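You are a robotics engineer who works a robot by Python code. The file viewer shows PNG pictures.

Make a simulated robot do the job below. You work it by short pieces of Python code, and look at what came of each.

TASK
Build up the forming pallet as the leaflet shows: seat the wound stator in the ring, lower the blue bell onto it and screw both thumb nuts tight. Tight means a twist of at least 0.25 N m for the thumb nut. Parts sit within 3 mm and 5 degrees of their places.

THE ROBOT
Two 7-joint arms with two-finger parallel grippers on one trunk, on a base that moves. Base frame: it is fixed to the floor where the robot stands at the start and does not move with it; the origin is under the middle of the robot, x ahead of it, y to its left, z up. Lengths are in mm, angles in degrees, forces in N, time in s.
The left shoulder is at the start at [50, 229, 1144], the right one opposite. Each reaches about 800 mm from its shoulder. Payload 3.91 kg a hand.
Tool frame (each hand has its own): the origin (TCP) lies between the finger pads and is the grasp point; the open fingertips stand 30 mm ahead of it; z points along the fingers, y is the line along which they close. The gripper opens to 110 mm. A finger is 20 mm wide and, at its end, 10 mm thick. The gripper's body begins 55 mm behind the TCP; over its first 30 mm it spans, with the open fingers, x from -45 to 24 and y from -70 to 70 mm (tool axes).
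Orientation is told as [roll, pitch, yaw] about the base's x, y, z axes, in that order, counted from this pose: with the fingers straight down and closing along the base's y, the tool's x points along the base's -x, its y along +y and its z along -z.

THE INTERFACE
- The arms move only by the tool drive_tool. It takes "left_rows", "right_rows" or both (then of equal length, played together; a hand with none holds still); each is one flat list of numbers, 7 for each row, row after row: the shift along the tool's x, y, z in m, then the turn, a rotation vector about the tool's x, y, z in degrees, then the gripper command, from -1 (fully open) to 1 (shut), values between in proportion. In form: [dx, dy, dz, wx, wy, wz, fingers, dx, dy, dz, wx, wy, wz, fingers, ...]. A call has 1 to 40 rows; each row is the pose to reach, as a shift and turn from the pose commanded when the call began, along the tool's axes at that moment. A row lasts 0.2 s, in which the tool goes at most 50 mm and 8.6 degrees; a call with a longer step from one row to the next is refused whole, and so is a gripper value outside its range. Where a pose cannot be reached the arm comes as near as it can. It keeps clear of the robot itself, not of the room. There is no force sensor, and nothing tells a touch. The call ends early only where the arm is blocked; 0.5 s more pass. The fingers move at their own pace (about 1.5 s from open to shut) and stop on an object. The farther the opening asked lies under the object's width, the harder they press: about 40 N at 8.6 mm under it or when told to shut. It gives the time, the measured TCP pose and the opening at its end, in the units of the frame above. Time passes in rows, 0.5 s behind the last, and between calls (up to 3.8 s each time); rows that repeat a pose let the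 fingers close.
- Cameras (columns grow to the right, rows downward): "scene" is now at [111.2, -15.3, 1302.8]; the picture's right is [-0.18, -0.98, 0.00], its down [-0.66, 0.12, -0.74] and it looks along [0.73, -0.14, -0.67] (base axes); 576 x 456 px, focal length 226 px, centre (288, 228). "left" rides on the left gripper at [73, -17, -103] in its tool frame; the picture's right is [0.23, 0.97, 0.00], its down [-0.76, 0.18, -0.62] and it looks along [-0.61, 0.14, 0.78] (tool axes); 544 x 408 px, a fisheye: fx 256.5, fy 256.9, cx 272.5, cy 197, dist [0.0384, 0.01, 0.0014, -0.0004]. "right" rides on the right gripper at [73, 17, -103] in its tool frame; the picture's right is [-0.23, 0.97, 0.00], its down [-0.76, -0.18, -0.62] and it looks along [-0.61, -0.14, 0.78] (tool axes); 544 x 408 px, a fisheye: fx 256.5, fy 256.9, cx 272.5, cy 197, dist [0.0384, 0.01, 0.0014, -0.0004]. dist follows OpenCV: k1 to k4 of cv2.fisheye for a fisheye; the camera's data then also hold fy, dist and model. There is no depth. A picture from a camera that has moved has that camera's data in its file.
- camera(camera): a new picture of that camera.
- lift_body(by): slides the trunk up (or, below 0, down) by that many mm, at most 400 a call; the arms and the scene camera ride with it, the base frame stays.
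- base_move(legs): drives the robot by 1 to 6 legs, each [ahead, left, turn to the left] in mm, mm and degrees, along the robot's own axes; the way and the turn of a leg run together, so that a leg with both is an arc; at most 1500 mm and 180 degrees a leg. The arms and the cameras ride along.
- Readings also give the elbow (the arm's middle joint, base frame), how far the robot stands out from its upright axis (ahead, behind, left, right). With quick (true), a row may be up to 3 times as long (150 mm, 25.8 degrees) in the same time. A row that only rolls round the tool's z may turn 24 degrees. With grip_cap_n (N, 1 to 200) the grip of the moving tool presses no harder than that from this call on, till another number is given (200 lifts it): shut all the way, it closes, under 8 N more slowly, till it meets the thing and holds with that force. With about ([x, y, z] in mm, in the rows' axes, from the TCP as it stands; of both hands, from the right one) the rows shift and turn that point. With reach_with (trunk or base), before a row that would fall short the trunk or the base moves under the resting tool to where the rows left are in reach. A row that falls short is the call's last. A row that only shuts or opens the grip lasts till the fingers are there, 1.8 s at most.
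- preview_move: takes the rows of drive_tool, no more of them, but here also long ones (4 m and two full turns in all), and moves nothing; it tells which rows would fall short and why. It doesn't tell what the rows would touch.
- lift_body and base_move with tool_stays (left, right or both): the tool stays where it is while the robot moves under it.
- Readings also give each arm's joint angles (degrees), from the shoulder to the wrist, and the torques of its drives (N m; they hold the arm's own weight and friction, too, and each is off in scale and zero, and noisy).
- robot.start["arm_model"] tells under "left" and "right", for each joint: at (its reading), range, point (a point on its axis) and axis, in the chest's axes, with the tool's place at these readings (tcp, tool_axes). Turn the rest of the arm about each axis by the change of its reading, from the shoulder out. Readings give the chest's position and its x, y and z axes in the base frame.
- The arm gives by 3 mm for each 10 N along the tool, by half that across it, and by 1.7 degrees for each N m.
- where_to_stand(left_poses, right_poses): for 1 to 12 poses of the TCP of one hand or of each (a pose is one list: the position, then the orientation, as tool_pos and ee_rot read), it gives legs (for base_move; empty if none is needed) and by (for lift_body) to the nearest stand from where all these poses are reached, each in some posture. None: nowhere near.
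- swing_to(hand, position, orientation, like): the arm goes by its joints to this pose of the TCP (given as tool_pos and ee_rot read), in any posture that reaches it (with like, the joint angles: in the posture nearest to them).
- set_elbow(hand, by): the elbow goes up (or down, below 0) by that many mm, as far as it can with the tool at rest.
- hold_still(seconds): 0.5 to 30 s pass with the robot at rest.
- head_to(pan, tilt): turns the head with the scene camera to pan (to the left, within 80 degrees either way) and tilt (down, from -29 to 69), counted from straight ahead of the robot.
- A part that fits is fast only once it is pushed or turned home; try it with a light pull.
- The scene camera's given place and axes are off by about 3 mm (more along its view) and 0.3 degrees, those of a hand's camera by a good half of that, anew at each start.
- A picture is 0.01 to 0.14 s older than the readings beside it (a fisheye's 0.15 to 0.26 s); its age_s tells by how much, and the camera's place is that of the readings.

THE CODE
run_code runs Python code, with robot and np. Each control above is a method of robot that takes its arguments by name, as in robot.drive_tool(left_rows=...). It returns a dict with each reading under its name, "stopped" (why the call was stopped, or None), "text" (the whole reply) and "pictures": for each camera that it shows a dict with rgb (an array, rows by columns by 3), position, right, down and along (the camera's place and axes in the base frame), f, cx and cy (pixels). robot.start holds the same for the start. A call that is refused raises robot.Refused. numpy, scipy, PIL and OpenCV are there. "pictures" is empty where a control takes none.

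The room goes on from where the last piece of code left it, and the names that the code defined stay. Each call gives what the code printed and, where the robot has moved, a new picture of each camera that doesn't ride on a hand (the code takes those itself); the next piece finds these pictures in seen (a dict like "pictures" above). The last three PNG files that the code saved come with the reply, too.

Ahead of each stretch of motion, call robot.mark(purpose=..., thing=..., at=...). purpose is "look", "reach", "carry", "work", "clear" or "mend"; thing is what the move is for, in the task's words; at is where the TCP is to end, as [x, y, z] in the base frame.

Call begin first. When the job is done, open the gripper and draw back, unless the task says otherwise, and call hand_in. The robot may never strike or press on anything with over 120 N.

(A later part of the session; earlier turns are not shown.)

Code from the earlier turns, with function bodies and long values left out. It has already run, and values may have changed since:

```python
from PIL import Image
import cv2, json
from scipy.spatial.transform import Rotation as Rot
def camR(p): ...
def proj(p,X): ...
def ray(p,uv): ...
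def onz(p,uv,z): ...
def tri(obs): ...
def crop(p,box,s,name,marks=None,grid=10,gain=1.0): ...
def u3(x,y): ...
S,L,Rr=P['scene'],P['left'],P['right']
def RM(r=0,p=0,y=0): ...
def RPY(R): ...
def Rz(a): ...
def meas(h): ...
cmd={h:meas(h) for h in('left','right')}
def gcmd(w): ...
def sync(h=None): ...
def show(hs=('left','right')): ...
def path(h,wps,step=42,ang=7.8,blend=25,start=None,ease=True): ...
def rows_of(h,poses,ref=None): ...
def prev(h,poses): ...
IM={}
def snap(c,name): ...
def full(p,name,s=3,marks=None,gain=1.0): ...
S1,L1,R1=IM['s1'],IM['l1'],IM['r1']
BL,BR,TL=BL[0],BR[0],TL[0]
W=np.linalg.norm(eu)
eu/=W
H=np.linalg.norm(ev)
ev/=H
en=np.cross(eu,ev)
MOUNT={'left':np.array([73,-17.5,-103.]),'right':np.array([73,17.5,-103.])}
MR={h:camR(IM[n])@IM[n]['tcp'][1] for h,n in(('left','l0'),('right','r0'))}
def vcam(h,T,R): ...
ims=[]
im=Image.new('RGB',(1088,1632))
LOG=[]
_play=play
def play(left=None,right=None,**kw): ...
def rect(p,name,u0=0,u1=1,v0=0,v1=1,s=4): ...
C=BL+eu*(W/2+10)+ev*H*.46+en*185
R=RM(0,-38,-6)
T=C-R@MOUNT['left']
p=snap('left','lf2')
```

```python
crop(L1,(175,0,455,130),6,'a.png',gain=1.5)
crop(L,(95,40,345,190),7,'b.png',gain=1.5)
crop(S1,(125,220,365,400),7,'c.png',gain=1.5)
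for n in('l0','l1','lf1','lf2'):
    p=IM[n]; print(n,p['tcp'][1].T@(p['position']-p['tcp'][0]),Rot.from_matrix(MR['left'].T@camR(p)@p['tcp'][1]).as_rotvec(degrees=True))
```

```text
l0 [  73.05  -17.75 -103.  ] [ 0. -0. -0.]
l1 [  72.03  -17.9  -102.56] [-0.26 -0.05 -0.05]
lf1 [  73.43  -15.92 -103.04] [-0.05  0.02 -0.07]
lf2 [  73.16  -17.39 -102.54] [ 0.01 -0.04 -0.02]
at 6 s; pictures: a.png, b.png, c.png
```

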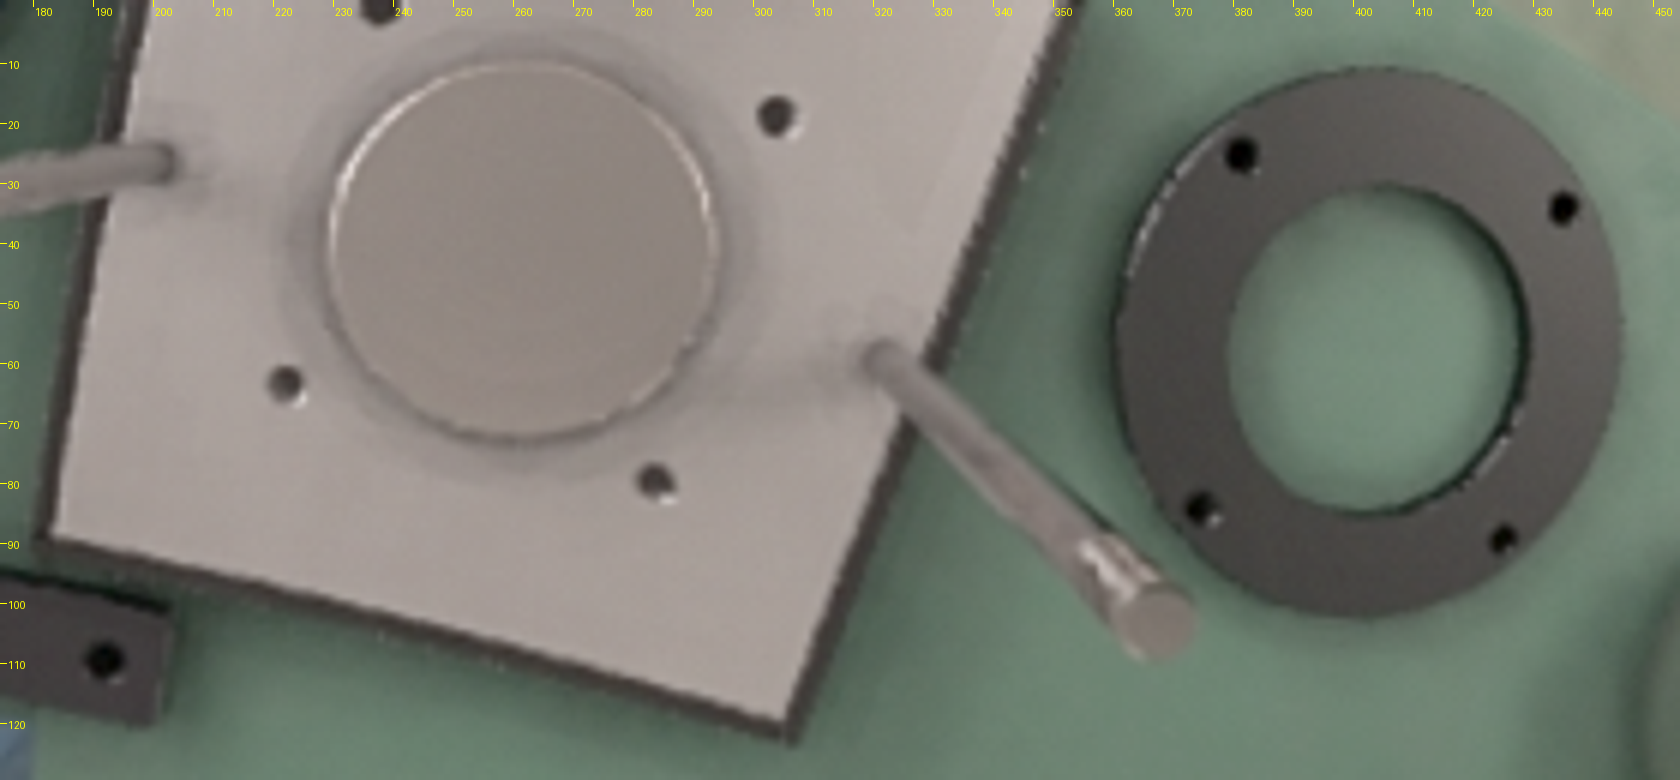

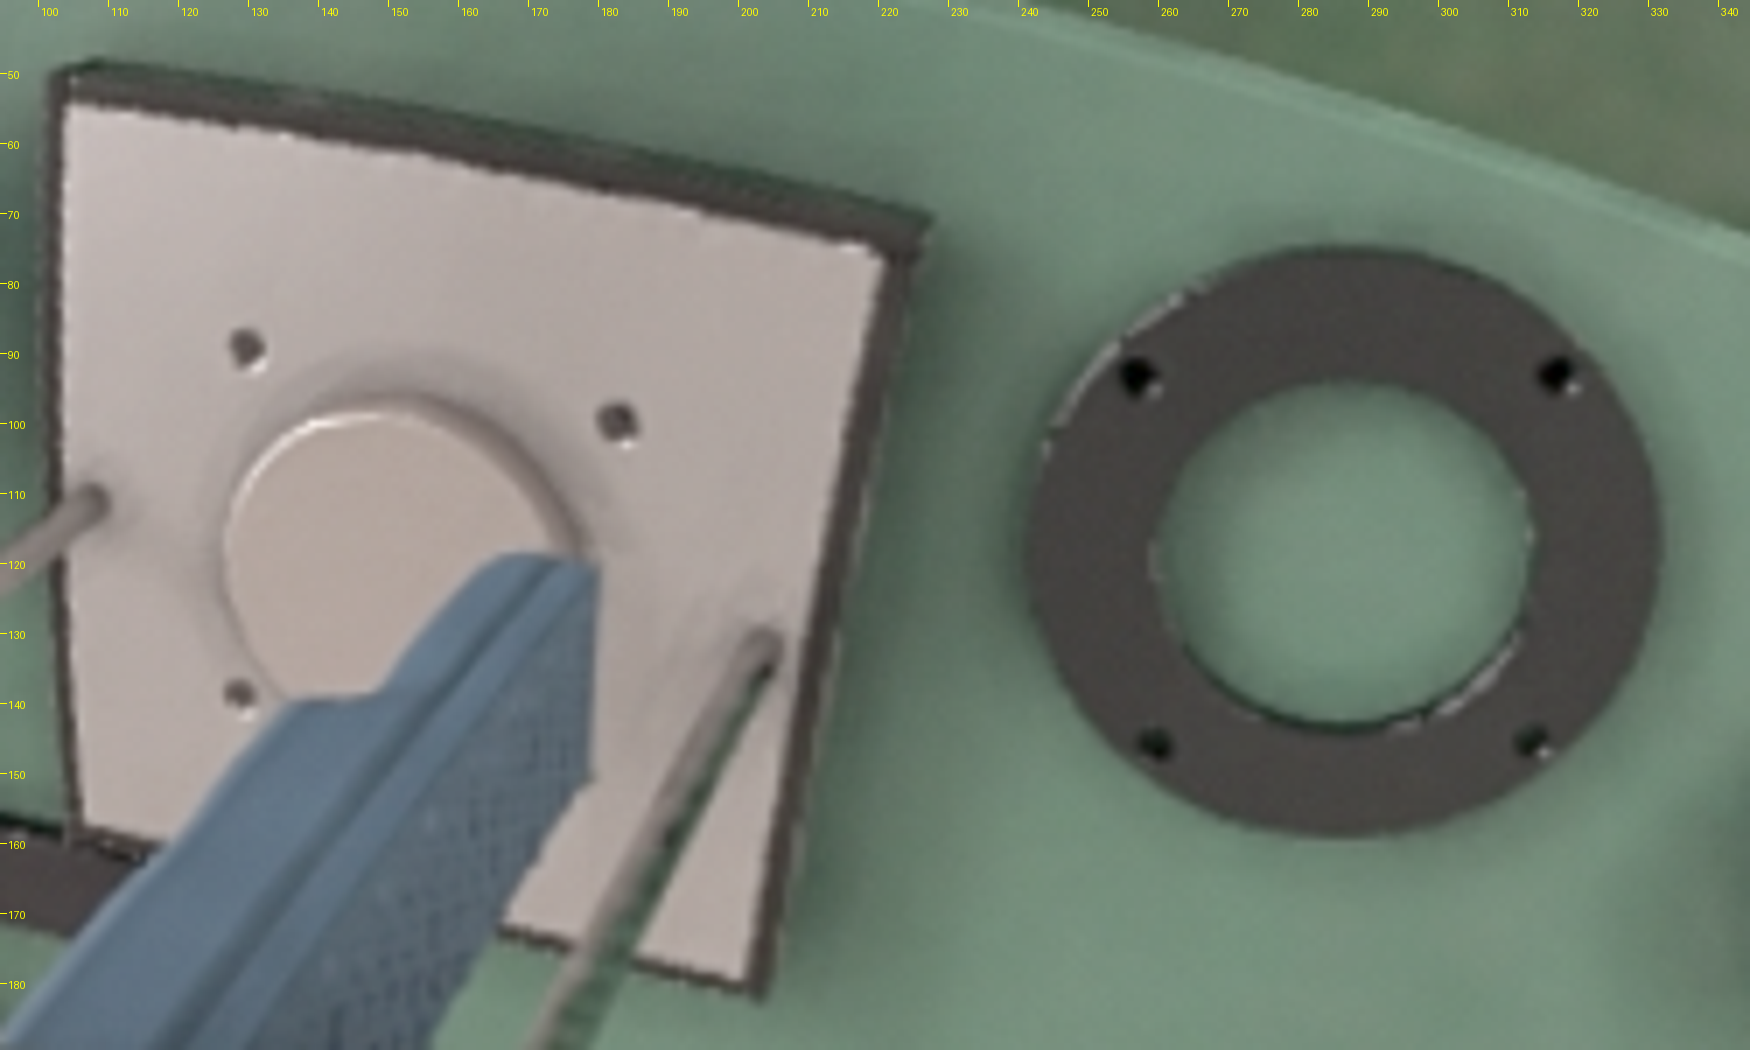

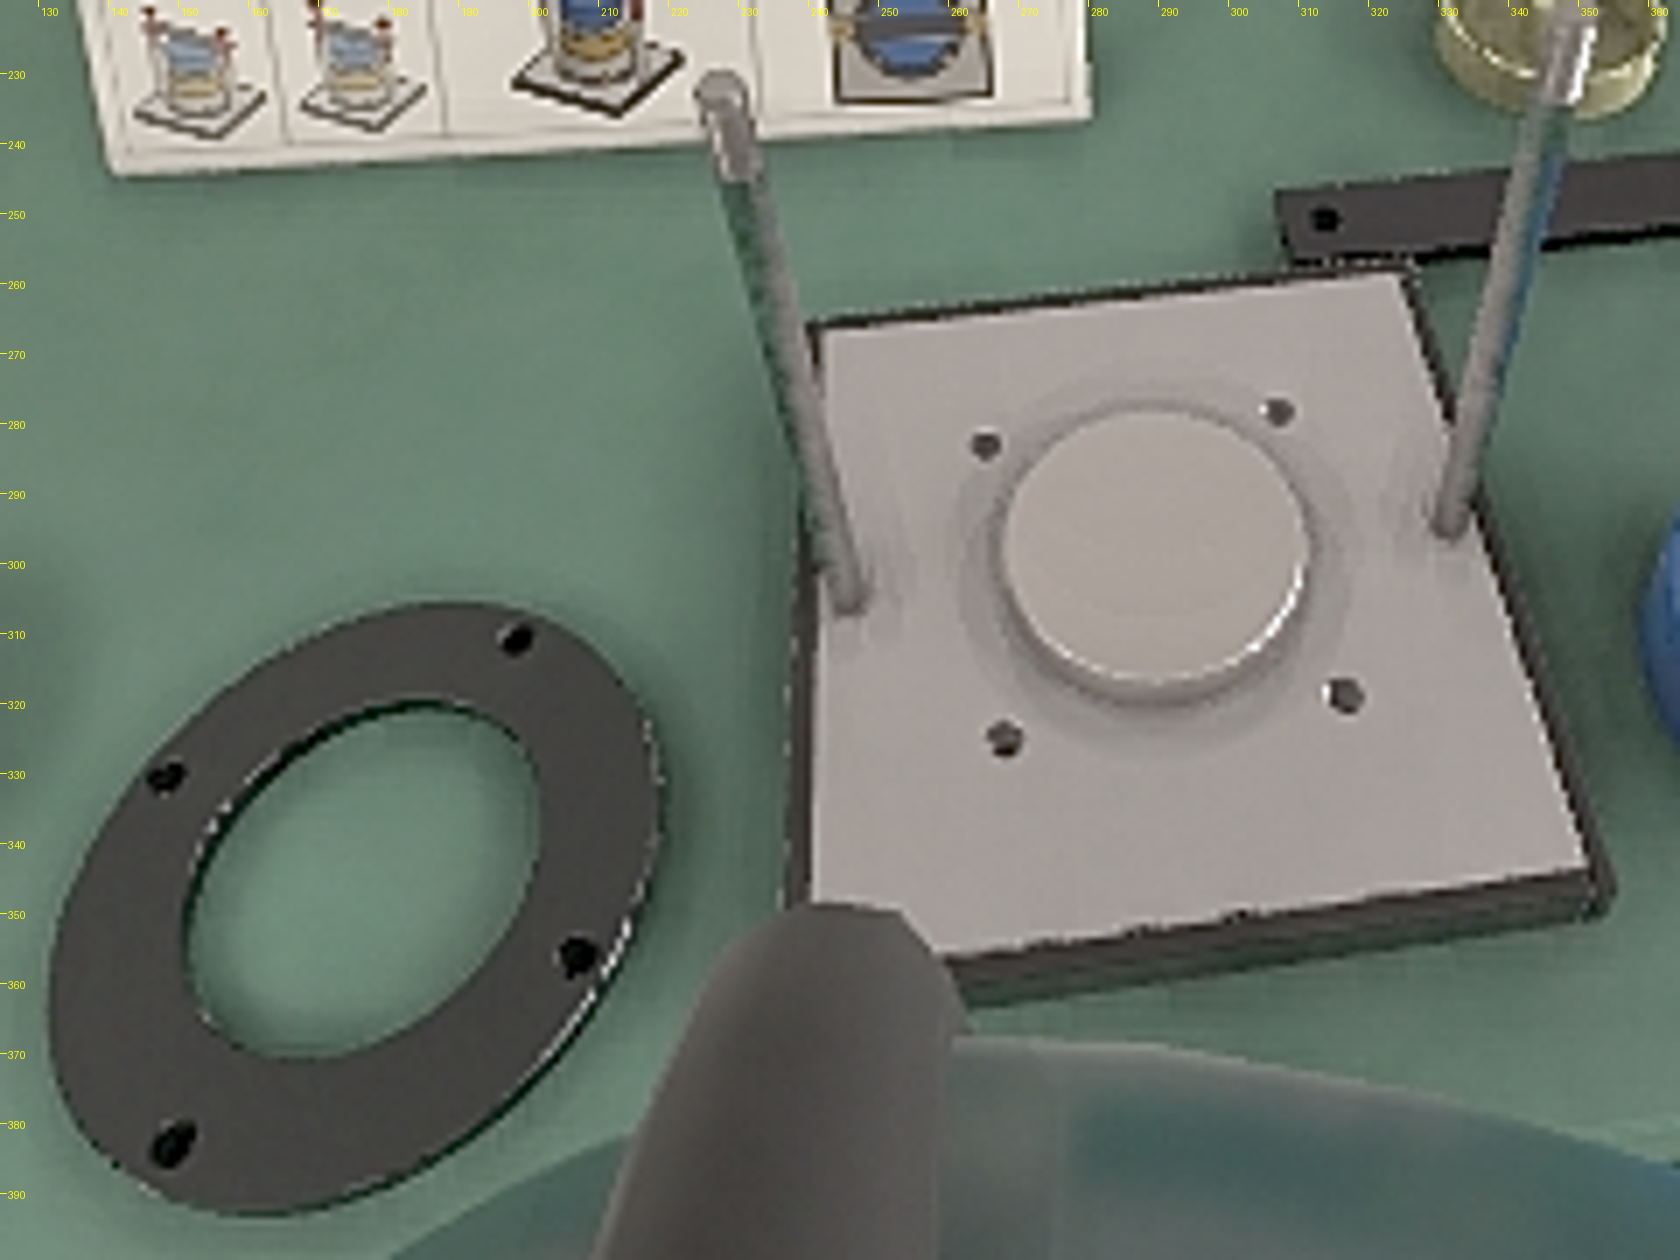

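```python
from scipy.ndimage import map_coordinates, gaussian_filter
def rv(v): return Rot.from_rotvec(np.radians(v)).as_matrix()
def rlog(M): return Rot.from_matrix(M).as_rotvec(degrees=True)
MIR=np.diag([1.,-1,1]); MIRC=np.diag([-1.,1,1])
def nominal():
    ts=[];Ms=[]
    for n,p in IM.items():
        if p['cam']=='scene' or p.get('skipnom'): continue
        t=p['tcp'][1].T@(p['position']-p['tcp'][0]); M=camR(p)@p['tcp'][1]
        if p['cam']=='right': t=MIR@t; M=MIRC@M@MIR
        ts.append(t);Ms.append(M)
    t=np.mean(ts,0); M=Rot.from_matrix(np.array(Ms)).mean().as_matrix()
    MOUNT['left']=t;MOUNT['right']=MIR@t;MR['left']=M;MR['right']=MIRC@M@MIR
    return t,np.std(ts,0),M
print(nominal())
def avgpose(ps,w=None):
    w=np.ones(len(ps)) if w is None else np.array(w,float)
    return np.average([p for p,R in ps],0,w),Rot.from_matrix(np.array([R for p,R in ps])).mean(w).as_matrix()
def camtcp(p):
    h=p['cam']; R=camR(p).T@MR[h]; return p['position']-R@MOUNT[h],R
def tool0(p):
    if 'best' in p: return p['best']
    return avgpose([p['tcp'],camtcp(p)])
PAR={};PRI={};OBS={}
def par(n,v,sig=None,mean=None):
    PAR[n]=np.atleast_1d(np.array(v,float)).copy(); PRI[n]=(PAR[n].copy() if mean is None else np.array(mean,float),np.ones(len(PAR[n]))*(50. if sig is None else np.array(sig,float)))
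par('m_scene',np.zeros(6),[3,3,5,.35,.35,.35]); par('m_left',np.zeros(6),[2,2,3,.25,.25,.25]); par('m_right',np.zeros(6),[2,2,3,.25,.25,.25])
par('k_left',[0,0,0],[.5,.5,.0005]);par('k_right',[0,0,0],[.5,.5,.0005]);par('k_scene',[0,0,0],[.5,.5,.0005])
def toolpose(n,Q=None):
    Q=Q or PAR; T,R=tool0(IM[n]); d=Q.get('n_'+n,np.zeros(6)); return T+d[:3],rv(d[3:])@R
def cam(n,Q=None,intool=False):
    Q=Q or PAR; p=IM[n]; c=p['cam']; m=Q['m_'+c]
    if c=='scene':
        d=Q.get('n_'+n,np.zeros(6)); pos=p['position']+d[:3]; M=camR(p)@rv(d[3:]).T
    else:
        T,R=(np.zeros(3),np.eye(3)) if intool else toolpose(n,Q); pos=T+R@MOUNT[c]; M=MR[c]@R.T
    pos=pos+M.T@m[:3]; M=rv(m[3:]).T@M; k=Q['k_'+c]
    q=dict(p); q.update(position=pos,right=M[0],down=M[1],along=M[2],cx=p['cx']+k[0],cy=p['cy']+k[1],f=p['f']*(1+k[2]))
    if 'fy' in p: q['fy']=p['fy']*(1+k[2])
    return q
def addobs(key,n,names,fn,uv,nor=None,sig=.4,intool=False):
    if 'n_'+n not in PAR: par('n_'+n,np.zeros(6),IM[n].get('sig',[.5,.5,.5,.1,.1,.1] if IM[n]['cam']=='scene' else [.4,.4,.4,.08,.08,.08]))
    c=IM[n]['cam']
    OBS[(key,n)]=dict(n=n,names=list(names)+['m_'+c,'k_'+c]+([] if intool else ['n_'+n]),fn=fn,uv=np.atleast_2d(np.array(uv,float)),nor=nor,sig=sig,intool=intool)
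def ores(o,Q):
    c=cam(o['n'],Q,o['intool']); e=proj(c,o['fn'](Q,c))-o['uv']
    return (e*o['nor']).sum(1) if o['nor'] is not None else e.ravel()
def solve(free=None,it=5,keys=None,verbose=False):
    global COV
    obs=[o for k,o in OBS.items() if (keys is None or k in keys) and (free is None or any(n in free for n in o['names']))]
    names=sorted({n for o in obs for n in o['names'] if free is None or n in free}); idx={};k=0
    for n in names: idx[n]=np.arange(k,k+len(PAR[n])); k+=len(PAR[n])
    for _ in range(it):
        A=np.zeros((k,k));b=np.zeros(k)
        for n in names:
            w=1/PRI[n][1]**2; A[idx[n],idx[n]]+=w; b[idx[n]]+=w*(PRI[n][0]-PAR[n])
        for o in obs:
            r=ores(o,PAR); cols=[];J=[]
            for n in dict.fromkeys(o['names']):
                if n not in idx: continue
                for j in range(len(PAR[n])):
                    if PRI[n][1][j]<1e-5: continue
                    v=PAR[n][j]; PAR[n][j]=v+1e-4; J.append((ores(o,PAR)-r)/1e-4); PAR[n][j]=v; cols.append(idx[n][j])
            if not cols: continue
            J=np.array(J).T; w=1/o['sig']**2/(1+(r/o.get('rob',.7))**2*(_>0))
            A[np.ix_(cols,cols)]+=J.T@(J*w[:,None]); b[cols]-=J.T@(w*r)
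        d=np.linalg.solve(A,b)
        for n in names: PAR[n]+=d[idx[n]]
    Cv=np.linalg.inv(A); COV={n:np.sqrt(np.diag(Cv)[idx[n]]) for n in names}
def rep(*ns):
    for n in ns: print(n,PAR[n],'+-',COV.get(n))
def resid(th=0.0,pic=None):
    for k,o in OBS.items():
        if pic and k[1]!=pic: continue
        r=ores(o,PAR)
        if np.sqrt(np.mean(r**2))>th: print(k,r if len(r)<=2 else ('rms %.2f med %.2f n %d'%(np.sqrt(np.mean(r**2)),np.median(r),len(r))))
def pt(name,n,uv,sig=.4): addobs(name,n,[name],lambda Q,c,name=name:Q[name][None],uv,sig=sig)
def cu(box,s): return lambda x,y:np.array([box[0]+(x+.5)/s-.5,box[1]+(y+.5)/s-.5])
def ang(a): a=np.radians(a); return np.c_[np.cos(a),np.sin(a),np.zeros(np.size(a))]
# pallet: x,y,ztop,yaw ; dims: hole radius, half length, half width, rod offset, rod top height
par('pal',[552,-241,830,-3.6]); par('pald',[74,107,107,100,225]); par('bring',[502,7,818,-15]); par('zt',[811])
def palpt(Q,x,y,z=0): a=Q['pal']; return a[:3]+Rz(a[3])@np.array([x,y,z])
def hole(Q,k,who='pal'): a=Q[who]; return a[:3]+Q['pald'][0]*ang(a[3]+45+90*k)[0]   # 0 far left,1 near left,2 near right,3 far right
def oh(who,k,n,uv,sig=.35): addobs((who,'h',k),n,[who,'pald'],lambda Q,c:hole(Q,k,who)[None],uv,sig=sig)
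def oc(sx,sy,n,uv): addobs(('pal','c',sx,sy),n,['pal','pald'],lambda Q,c:palpt(Q,sx*Q['pald'][1],sy*Q['pald'][2])[None],uv,sig=.5)
def orod(sy,n,uv): addobs(('pal','rod',sy),n,['pal','pald'],lambda Q,c:palpt(Q,0,sy*Q['pald'][3],Q['pald'][4])[None],uv,sig=.5)
a=cu((175,0),6);b=cu((95,40),7);c=cu((125,220),7)
oh('pal',1,'l1',a(777,117));oh('pal',0,'l1',a(655,482));oh('pal',3,'l1',a(287,385))
oc(1,-1,'l1',a(53,535));oc(1,1,'l1',a(785,721));orod(1,'l1',a(1154,622));orod(-1,'l1',u3(388,124))
oh('bring',2,'l1',a(1241,155));oh('bring',1,'l1',a(1563,208));oh('bring',0,'l1',a(1503,539));oh('bring',3,'l1',a(1201,508))
oh('pal',2,'l0',b(247,348));oh('pal',1,'l0',b(618,423));oh('pal',3,'l0',b(240,695))
oc(-1,-1,'l0',b(64,103));oc(-1,1,'l0',b(886,252));oc(1,1,'l0',b(745,981));oc(1,-1,'l0',b(84,825))
oh('bring',2,'l0',b(1138,377));oh('bring',1,'l0',b(1557,374));oh('bring',0,'l0',b(1532,742));oh('bring',3,'l0',b(1156,744))
oh('pal',0,'s1',c(985,445));oh('pal',3,'s1',c(1277,411));oh('pal',1,'s1',c(1004,739));oh('pal',2,'s1',c(1344,695))
oc(1,1,'s1',c(820,331));oc(1,-1,'s1',c(1398,273));oc(-1,-1,'s1',c(1590,868));orod(1,'s1',c(720,90));orod(-1,'s1',u3(1049,663))
oh('bring',3,'s1',c(515,638));oh('bring',0,'s1',c(165,776));oh('bring',1,'s1',c(172,1145));oh('bring',2,'s1',c(578,956))
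crop(S,(215,155,405,300),9,'a.png',gain=1.5); crop(R1,(300,10,544,200),7,'b.png',gain=1.5); crop(Rr,(225,100,525,295),6,'c.png',gain=1.5)
solve(); rep('pal','pald','bring','m_left','m_scene'); resid(.4)
```

```text
(array([  72.99,  -17.41, -103.12]), array([0.51, 0.7 , 0.65]), array([[ 0.23,  0.97,  0.  ],
       [-0.76,  0.18, -0.62],
       [-0.61,  0.14,  0.78]]))
pal [ 552.14 -240.93  820.91   -3.59] +- [2.31 1.86 3.01 0.18]
pald [ 74.3  110.57 110.99  99.84 230.44] +- [0.31 0.55 0.55 0.73 1.68]
bring [509.     5.99 807.2   14.38] +- [2.42 2.02 2.93 0.22]
m_left [ 0.29  0.75 -1.54 -0.15 -0.06 -0.02] +- [1.76 1.78 2.55 0.14 0.15 0.14]
m_scene [ 0.73  1.69  3.89 -0.34  0.04  0.05] +- [2.03 2.2  2.75 0.25 0.19 0.17]
(('pal', 'rod', -1), 's1') [-0.16  0.59]
at 6 s; pictures: a.png, b.png, c.png
```

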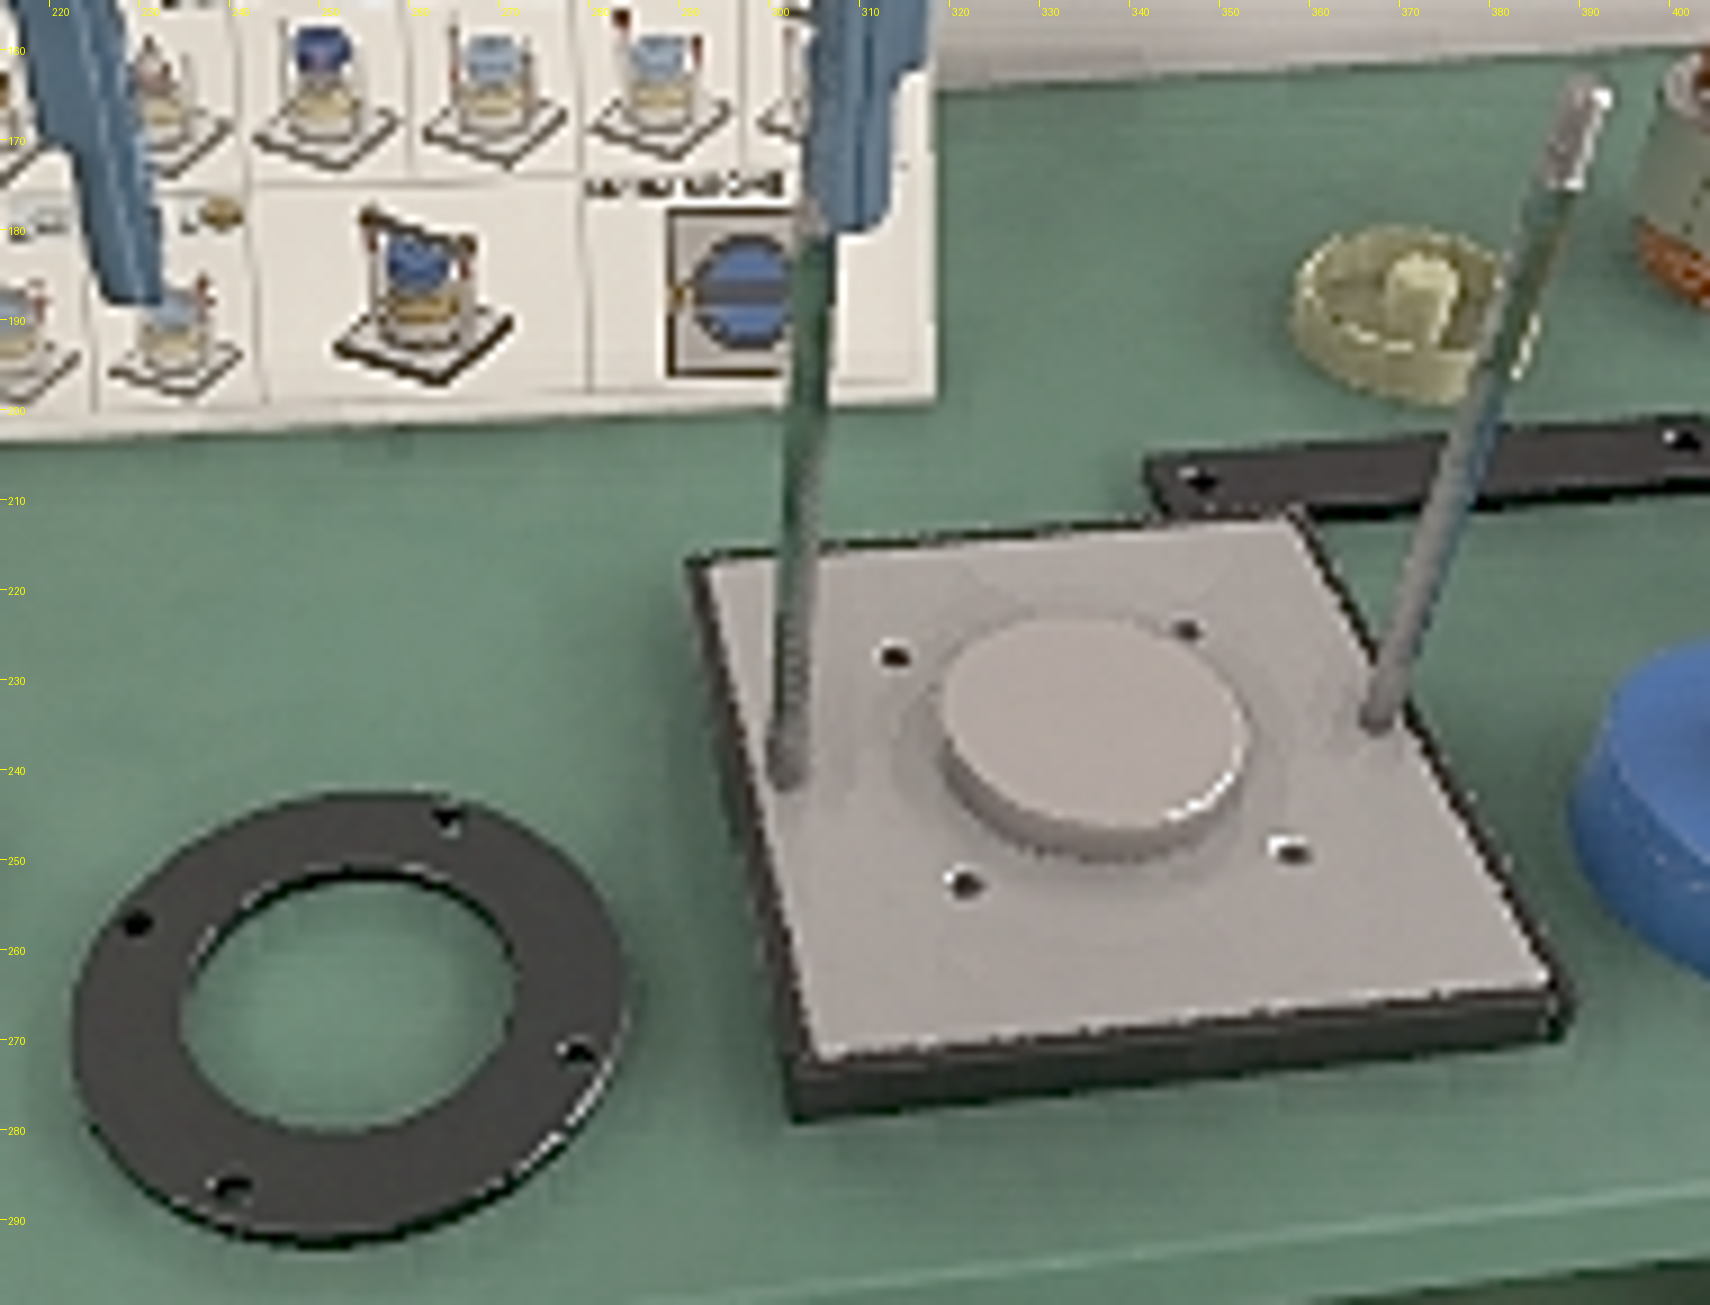

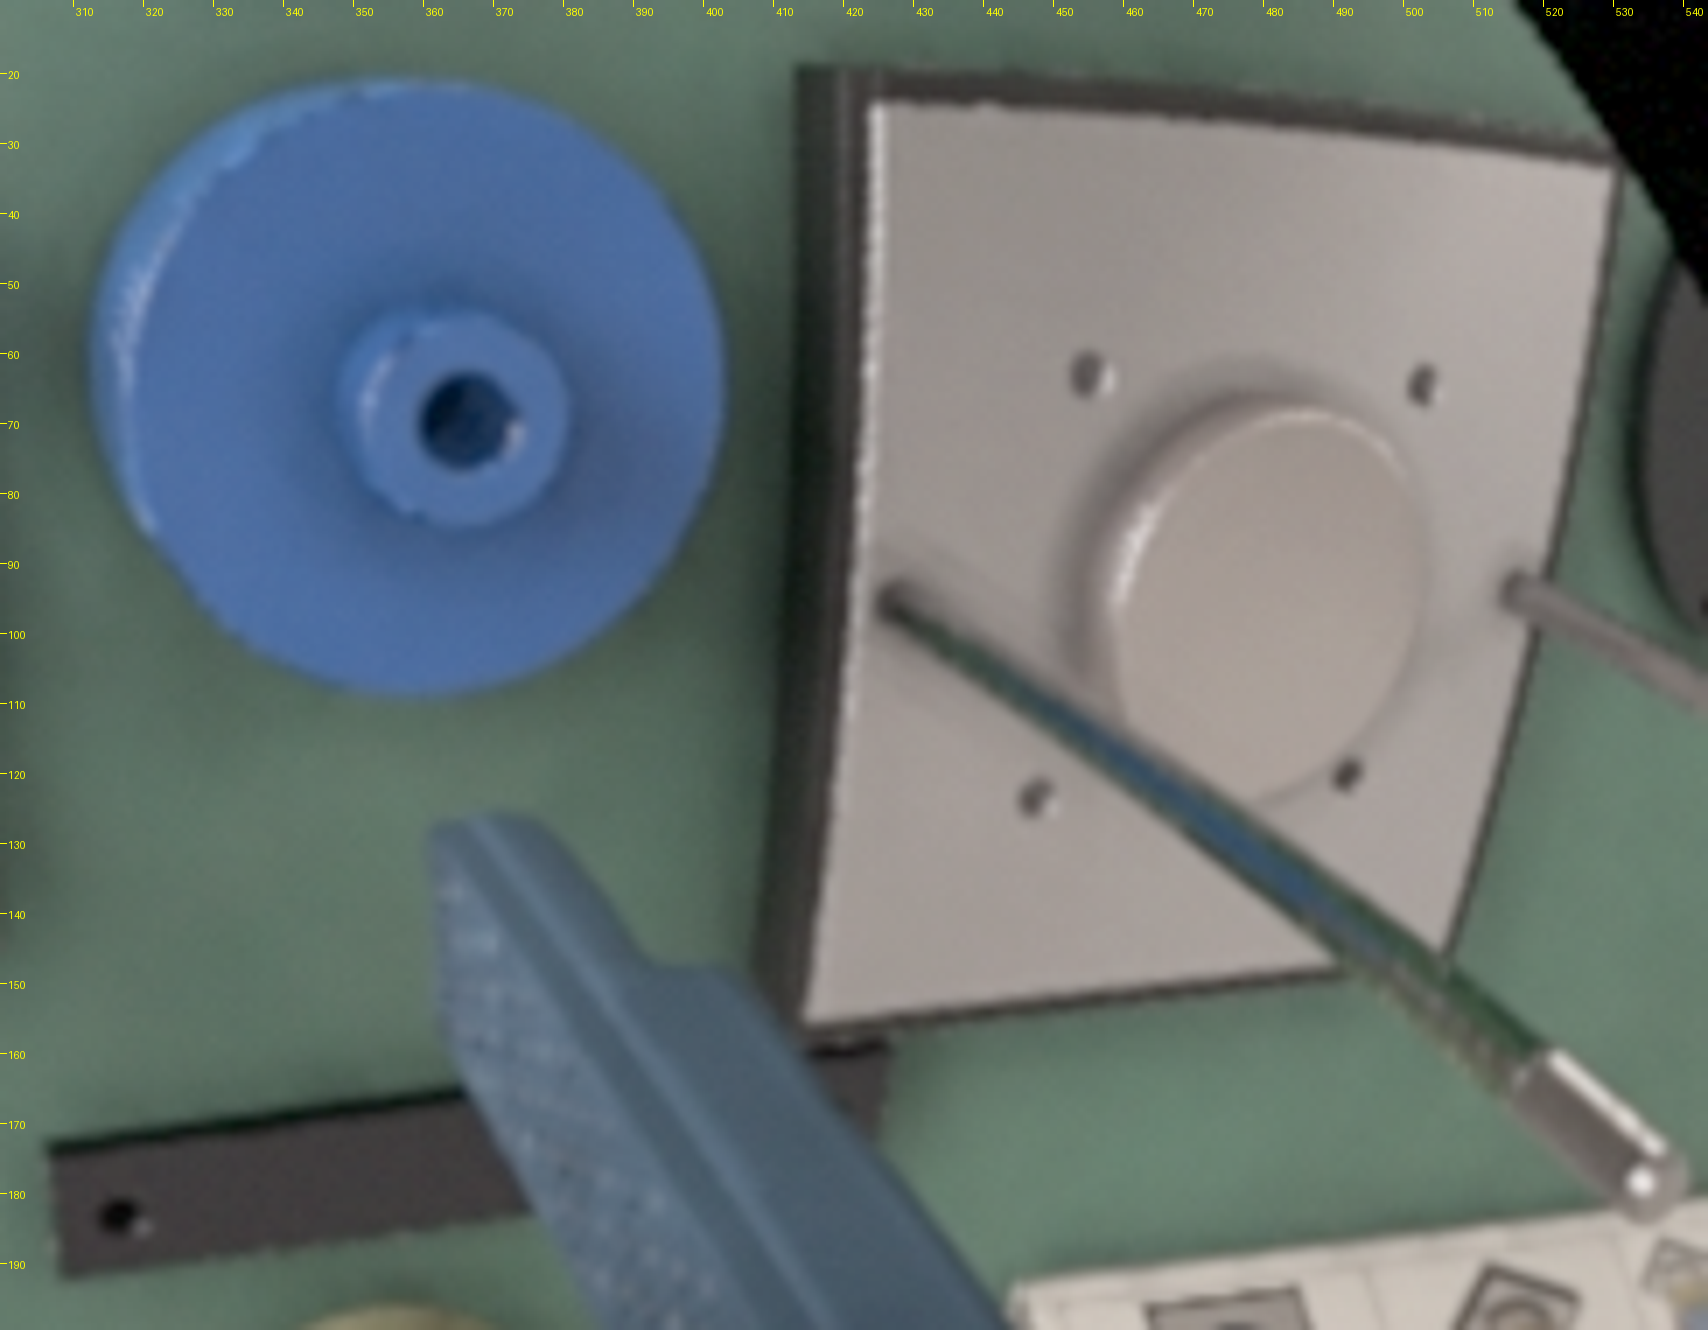

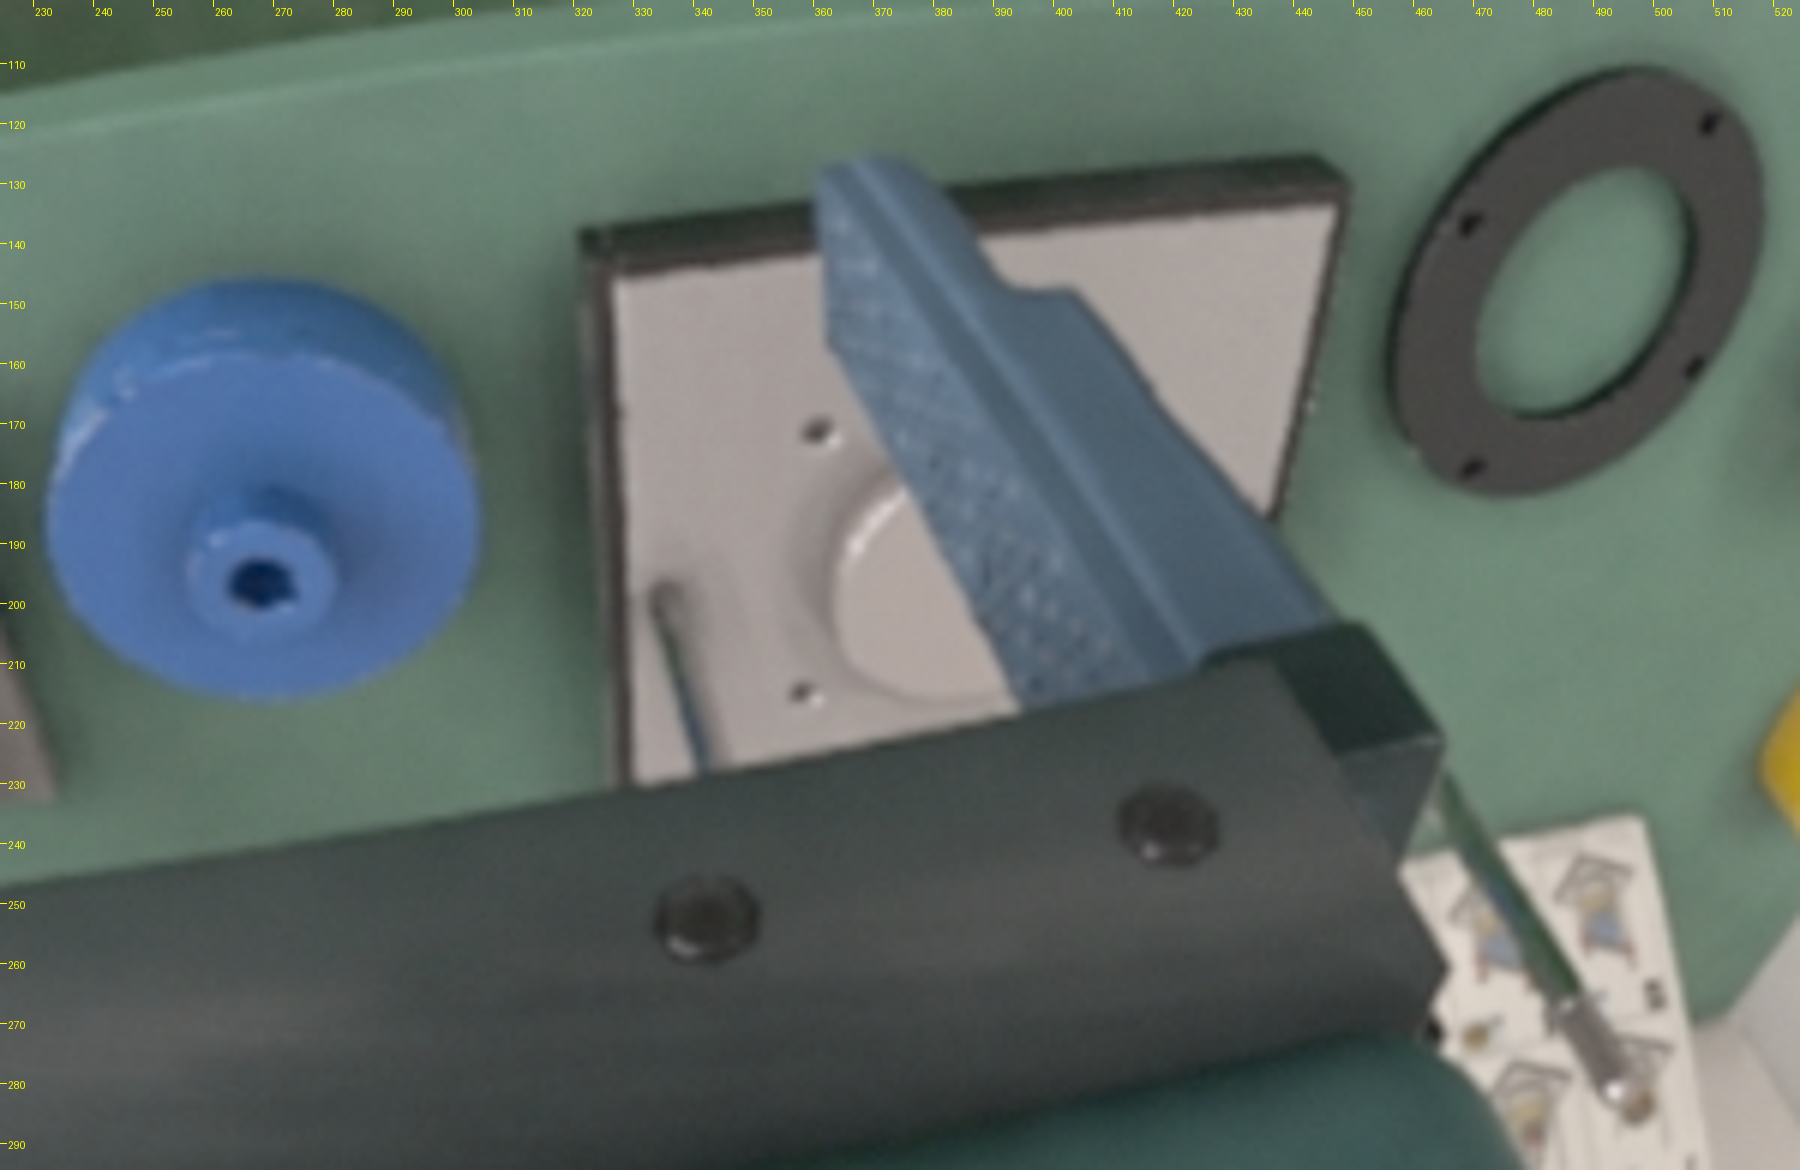

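```python
a=cu((215,155),9);b=cu((300,10),7);c=cu((225,100),6)
oh('pal',0,'s0',a(893,656),.5);oh('pal',3,'s0',a(1186,629),.5);oh('pal',1,'s0',a(964,884),.5);oh('pal',2,'s0',a(1290,851),.5)
oc(1,1,'s0',a(706,568));oc(1,-1,'s0',a(1288,519));oc(-1,-1,'s0',a(1553,984));oc(-1,1,'s0',a(817,1060));orod(-1,'s0',a(1588,89))
oh('bring',3,'s0',a(447,818),.5);oh('bring',0,'s0',a(135,922),.5);oh('bring',1,'s0',a(231,1187),.5);oh('bring',2,'s0',a(576,1051),.5)
oh('pal',2,'r1',b(1090,374),.5);oh('pal',1,'r1',b(1425,386),.5);oh('pal',0,'r1',b(1347,774),.5);oh('pal',3,'r1',b(1037,797),.5)
oc(-1,-1,'r1',b(871,102));oc(1,-1,'r1',b(803,1025));oc(-1,1,'r1',b(1613,168));orod(-1,'r1',b(1652,1185))
oh('pal',2,'r0',c(820,433),.5);oh('pal',3,'r0',c(804,694),.5);oc(-1,-1,'r0',c(612,280));oc(-1,1,'r0',c(1337,205));orod(1,'r0',c(1635,1103))
oh('bring',1,'r0',c(1709,124),.5);oh('bring',2,'r0',c(1469,224),.5);oh('bring',3,'r0',c(1473,468),.5);oh('bring',0,'r0',c(1695,368),.5)
par('bellh',[487,-455,868]); pt('bellh','r1',b(467,421)); pt('bellh','r0',c(262,585)); pt('bellh','s1',u3(1186,906),.6); pt('bellh','l0',u3(142,247),.6); pt('bellh','s0',u3(1259,705),.6)
par('lBL',BL);par('lBR',BR)
pt('lBL','s0',u3(617,612),.7);pt('lBL','r0',c(1643,815),.7);pt('lBL','s1',u3(423,735),.7)
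pt('lBR','s0',a(936,397),.7);pt('lBR','l1',u3(694,464),.7);pt('lBR','s1',u3(843,710),.7);pt('lBR','r1',b(1007,1283),.7)
solve(); rep('pal','pald','bring','m_left','m_right','m_scene','k_left','k_right','k_scene','bellh','lBL','lBR'); resid(.5)
def fingerpts(w):
    pts=[]
    for s in(1,-1):
        for x in(10,-10):
            for z in np.arange(30,-40,-2.): pts.append([x,s*w/2,z])
        for x in np.arange(-10,10.1,2): pts.append([x,s*w/2,30])
        for y in np.arange(0,10.1,2): pts.append([10,s*(w/2+y),30])
    return np.array(pts)
crop(L1,(90,105,440,285),5,'a.png',proj(cam('l1',intool=True),fingerpts(110)),gain=1.8)
crop(R1,(100,110,450,295),5,'b.png',proj(cam('r1',intool=True),fingerpts(110)),gain=1.8)
```

```text
pal [ 553.43 -240.83  821.43   -3.53] +- [1.73 1.47 2.1  0.13]
pald [ 74.2  110.69 111.05 100.24 229.43] +- [0.23 0.38 0.38 0.49 0.85]
bring [510.21   5.83 807.56  14.44] +- [1.85 1.66 2.17 0.18]
m_left [ 0.3   1.63 -1.02 -0.17 -0.07 -0.08] +- [1.47 1.46 1.99 0.13 0.13 0.12]
m_right [-0.52 -0.93 -0.8   0.02 -0.25  0.05] +- [1.52 1.44 2.06 0.14 0.16 0.13]
m_scene [ 0.41  1.44  4.89 -0.29 -0.01  0.02] +- [1.75 1.79 2.16 0.18 0.15 0.13]
k_left [ 0.05 -0.16  0.  ] +- [0.46 0.46 0.  ]
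k_right [0.21 0.02 0.  ] +- [0.47 0.47 0.  ]
k_scene [-0.27 -0.21  0.  ] +- [0.44 0.45 0.  ]
bellh [ 484.42 -453.75  861.86] +- [1.77 1.49 2.18]
lBL [824.42 157.93 804.73] +- [5.67 3.88 4.77]
lBR [ 785.73 -259.54  796.64] +- [2.95 2.03 3.53]
(('pal', 'rod', -1), 's1') [0.06 0.74]
(('pal', 'rod', 1), 'r0') [-2.08 -2.18]
('bellh', 'l0') [-0.33  0.68]
('lBR', 'l1') [-0.82  0.05]
at 6 s; pictures: a.png, b.png
```

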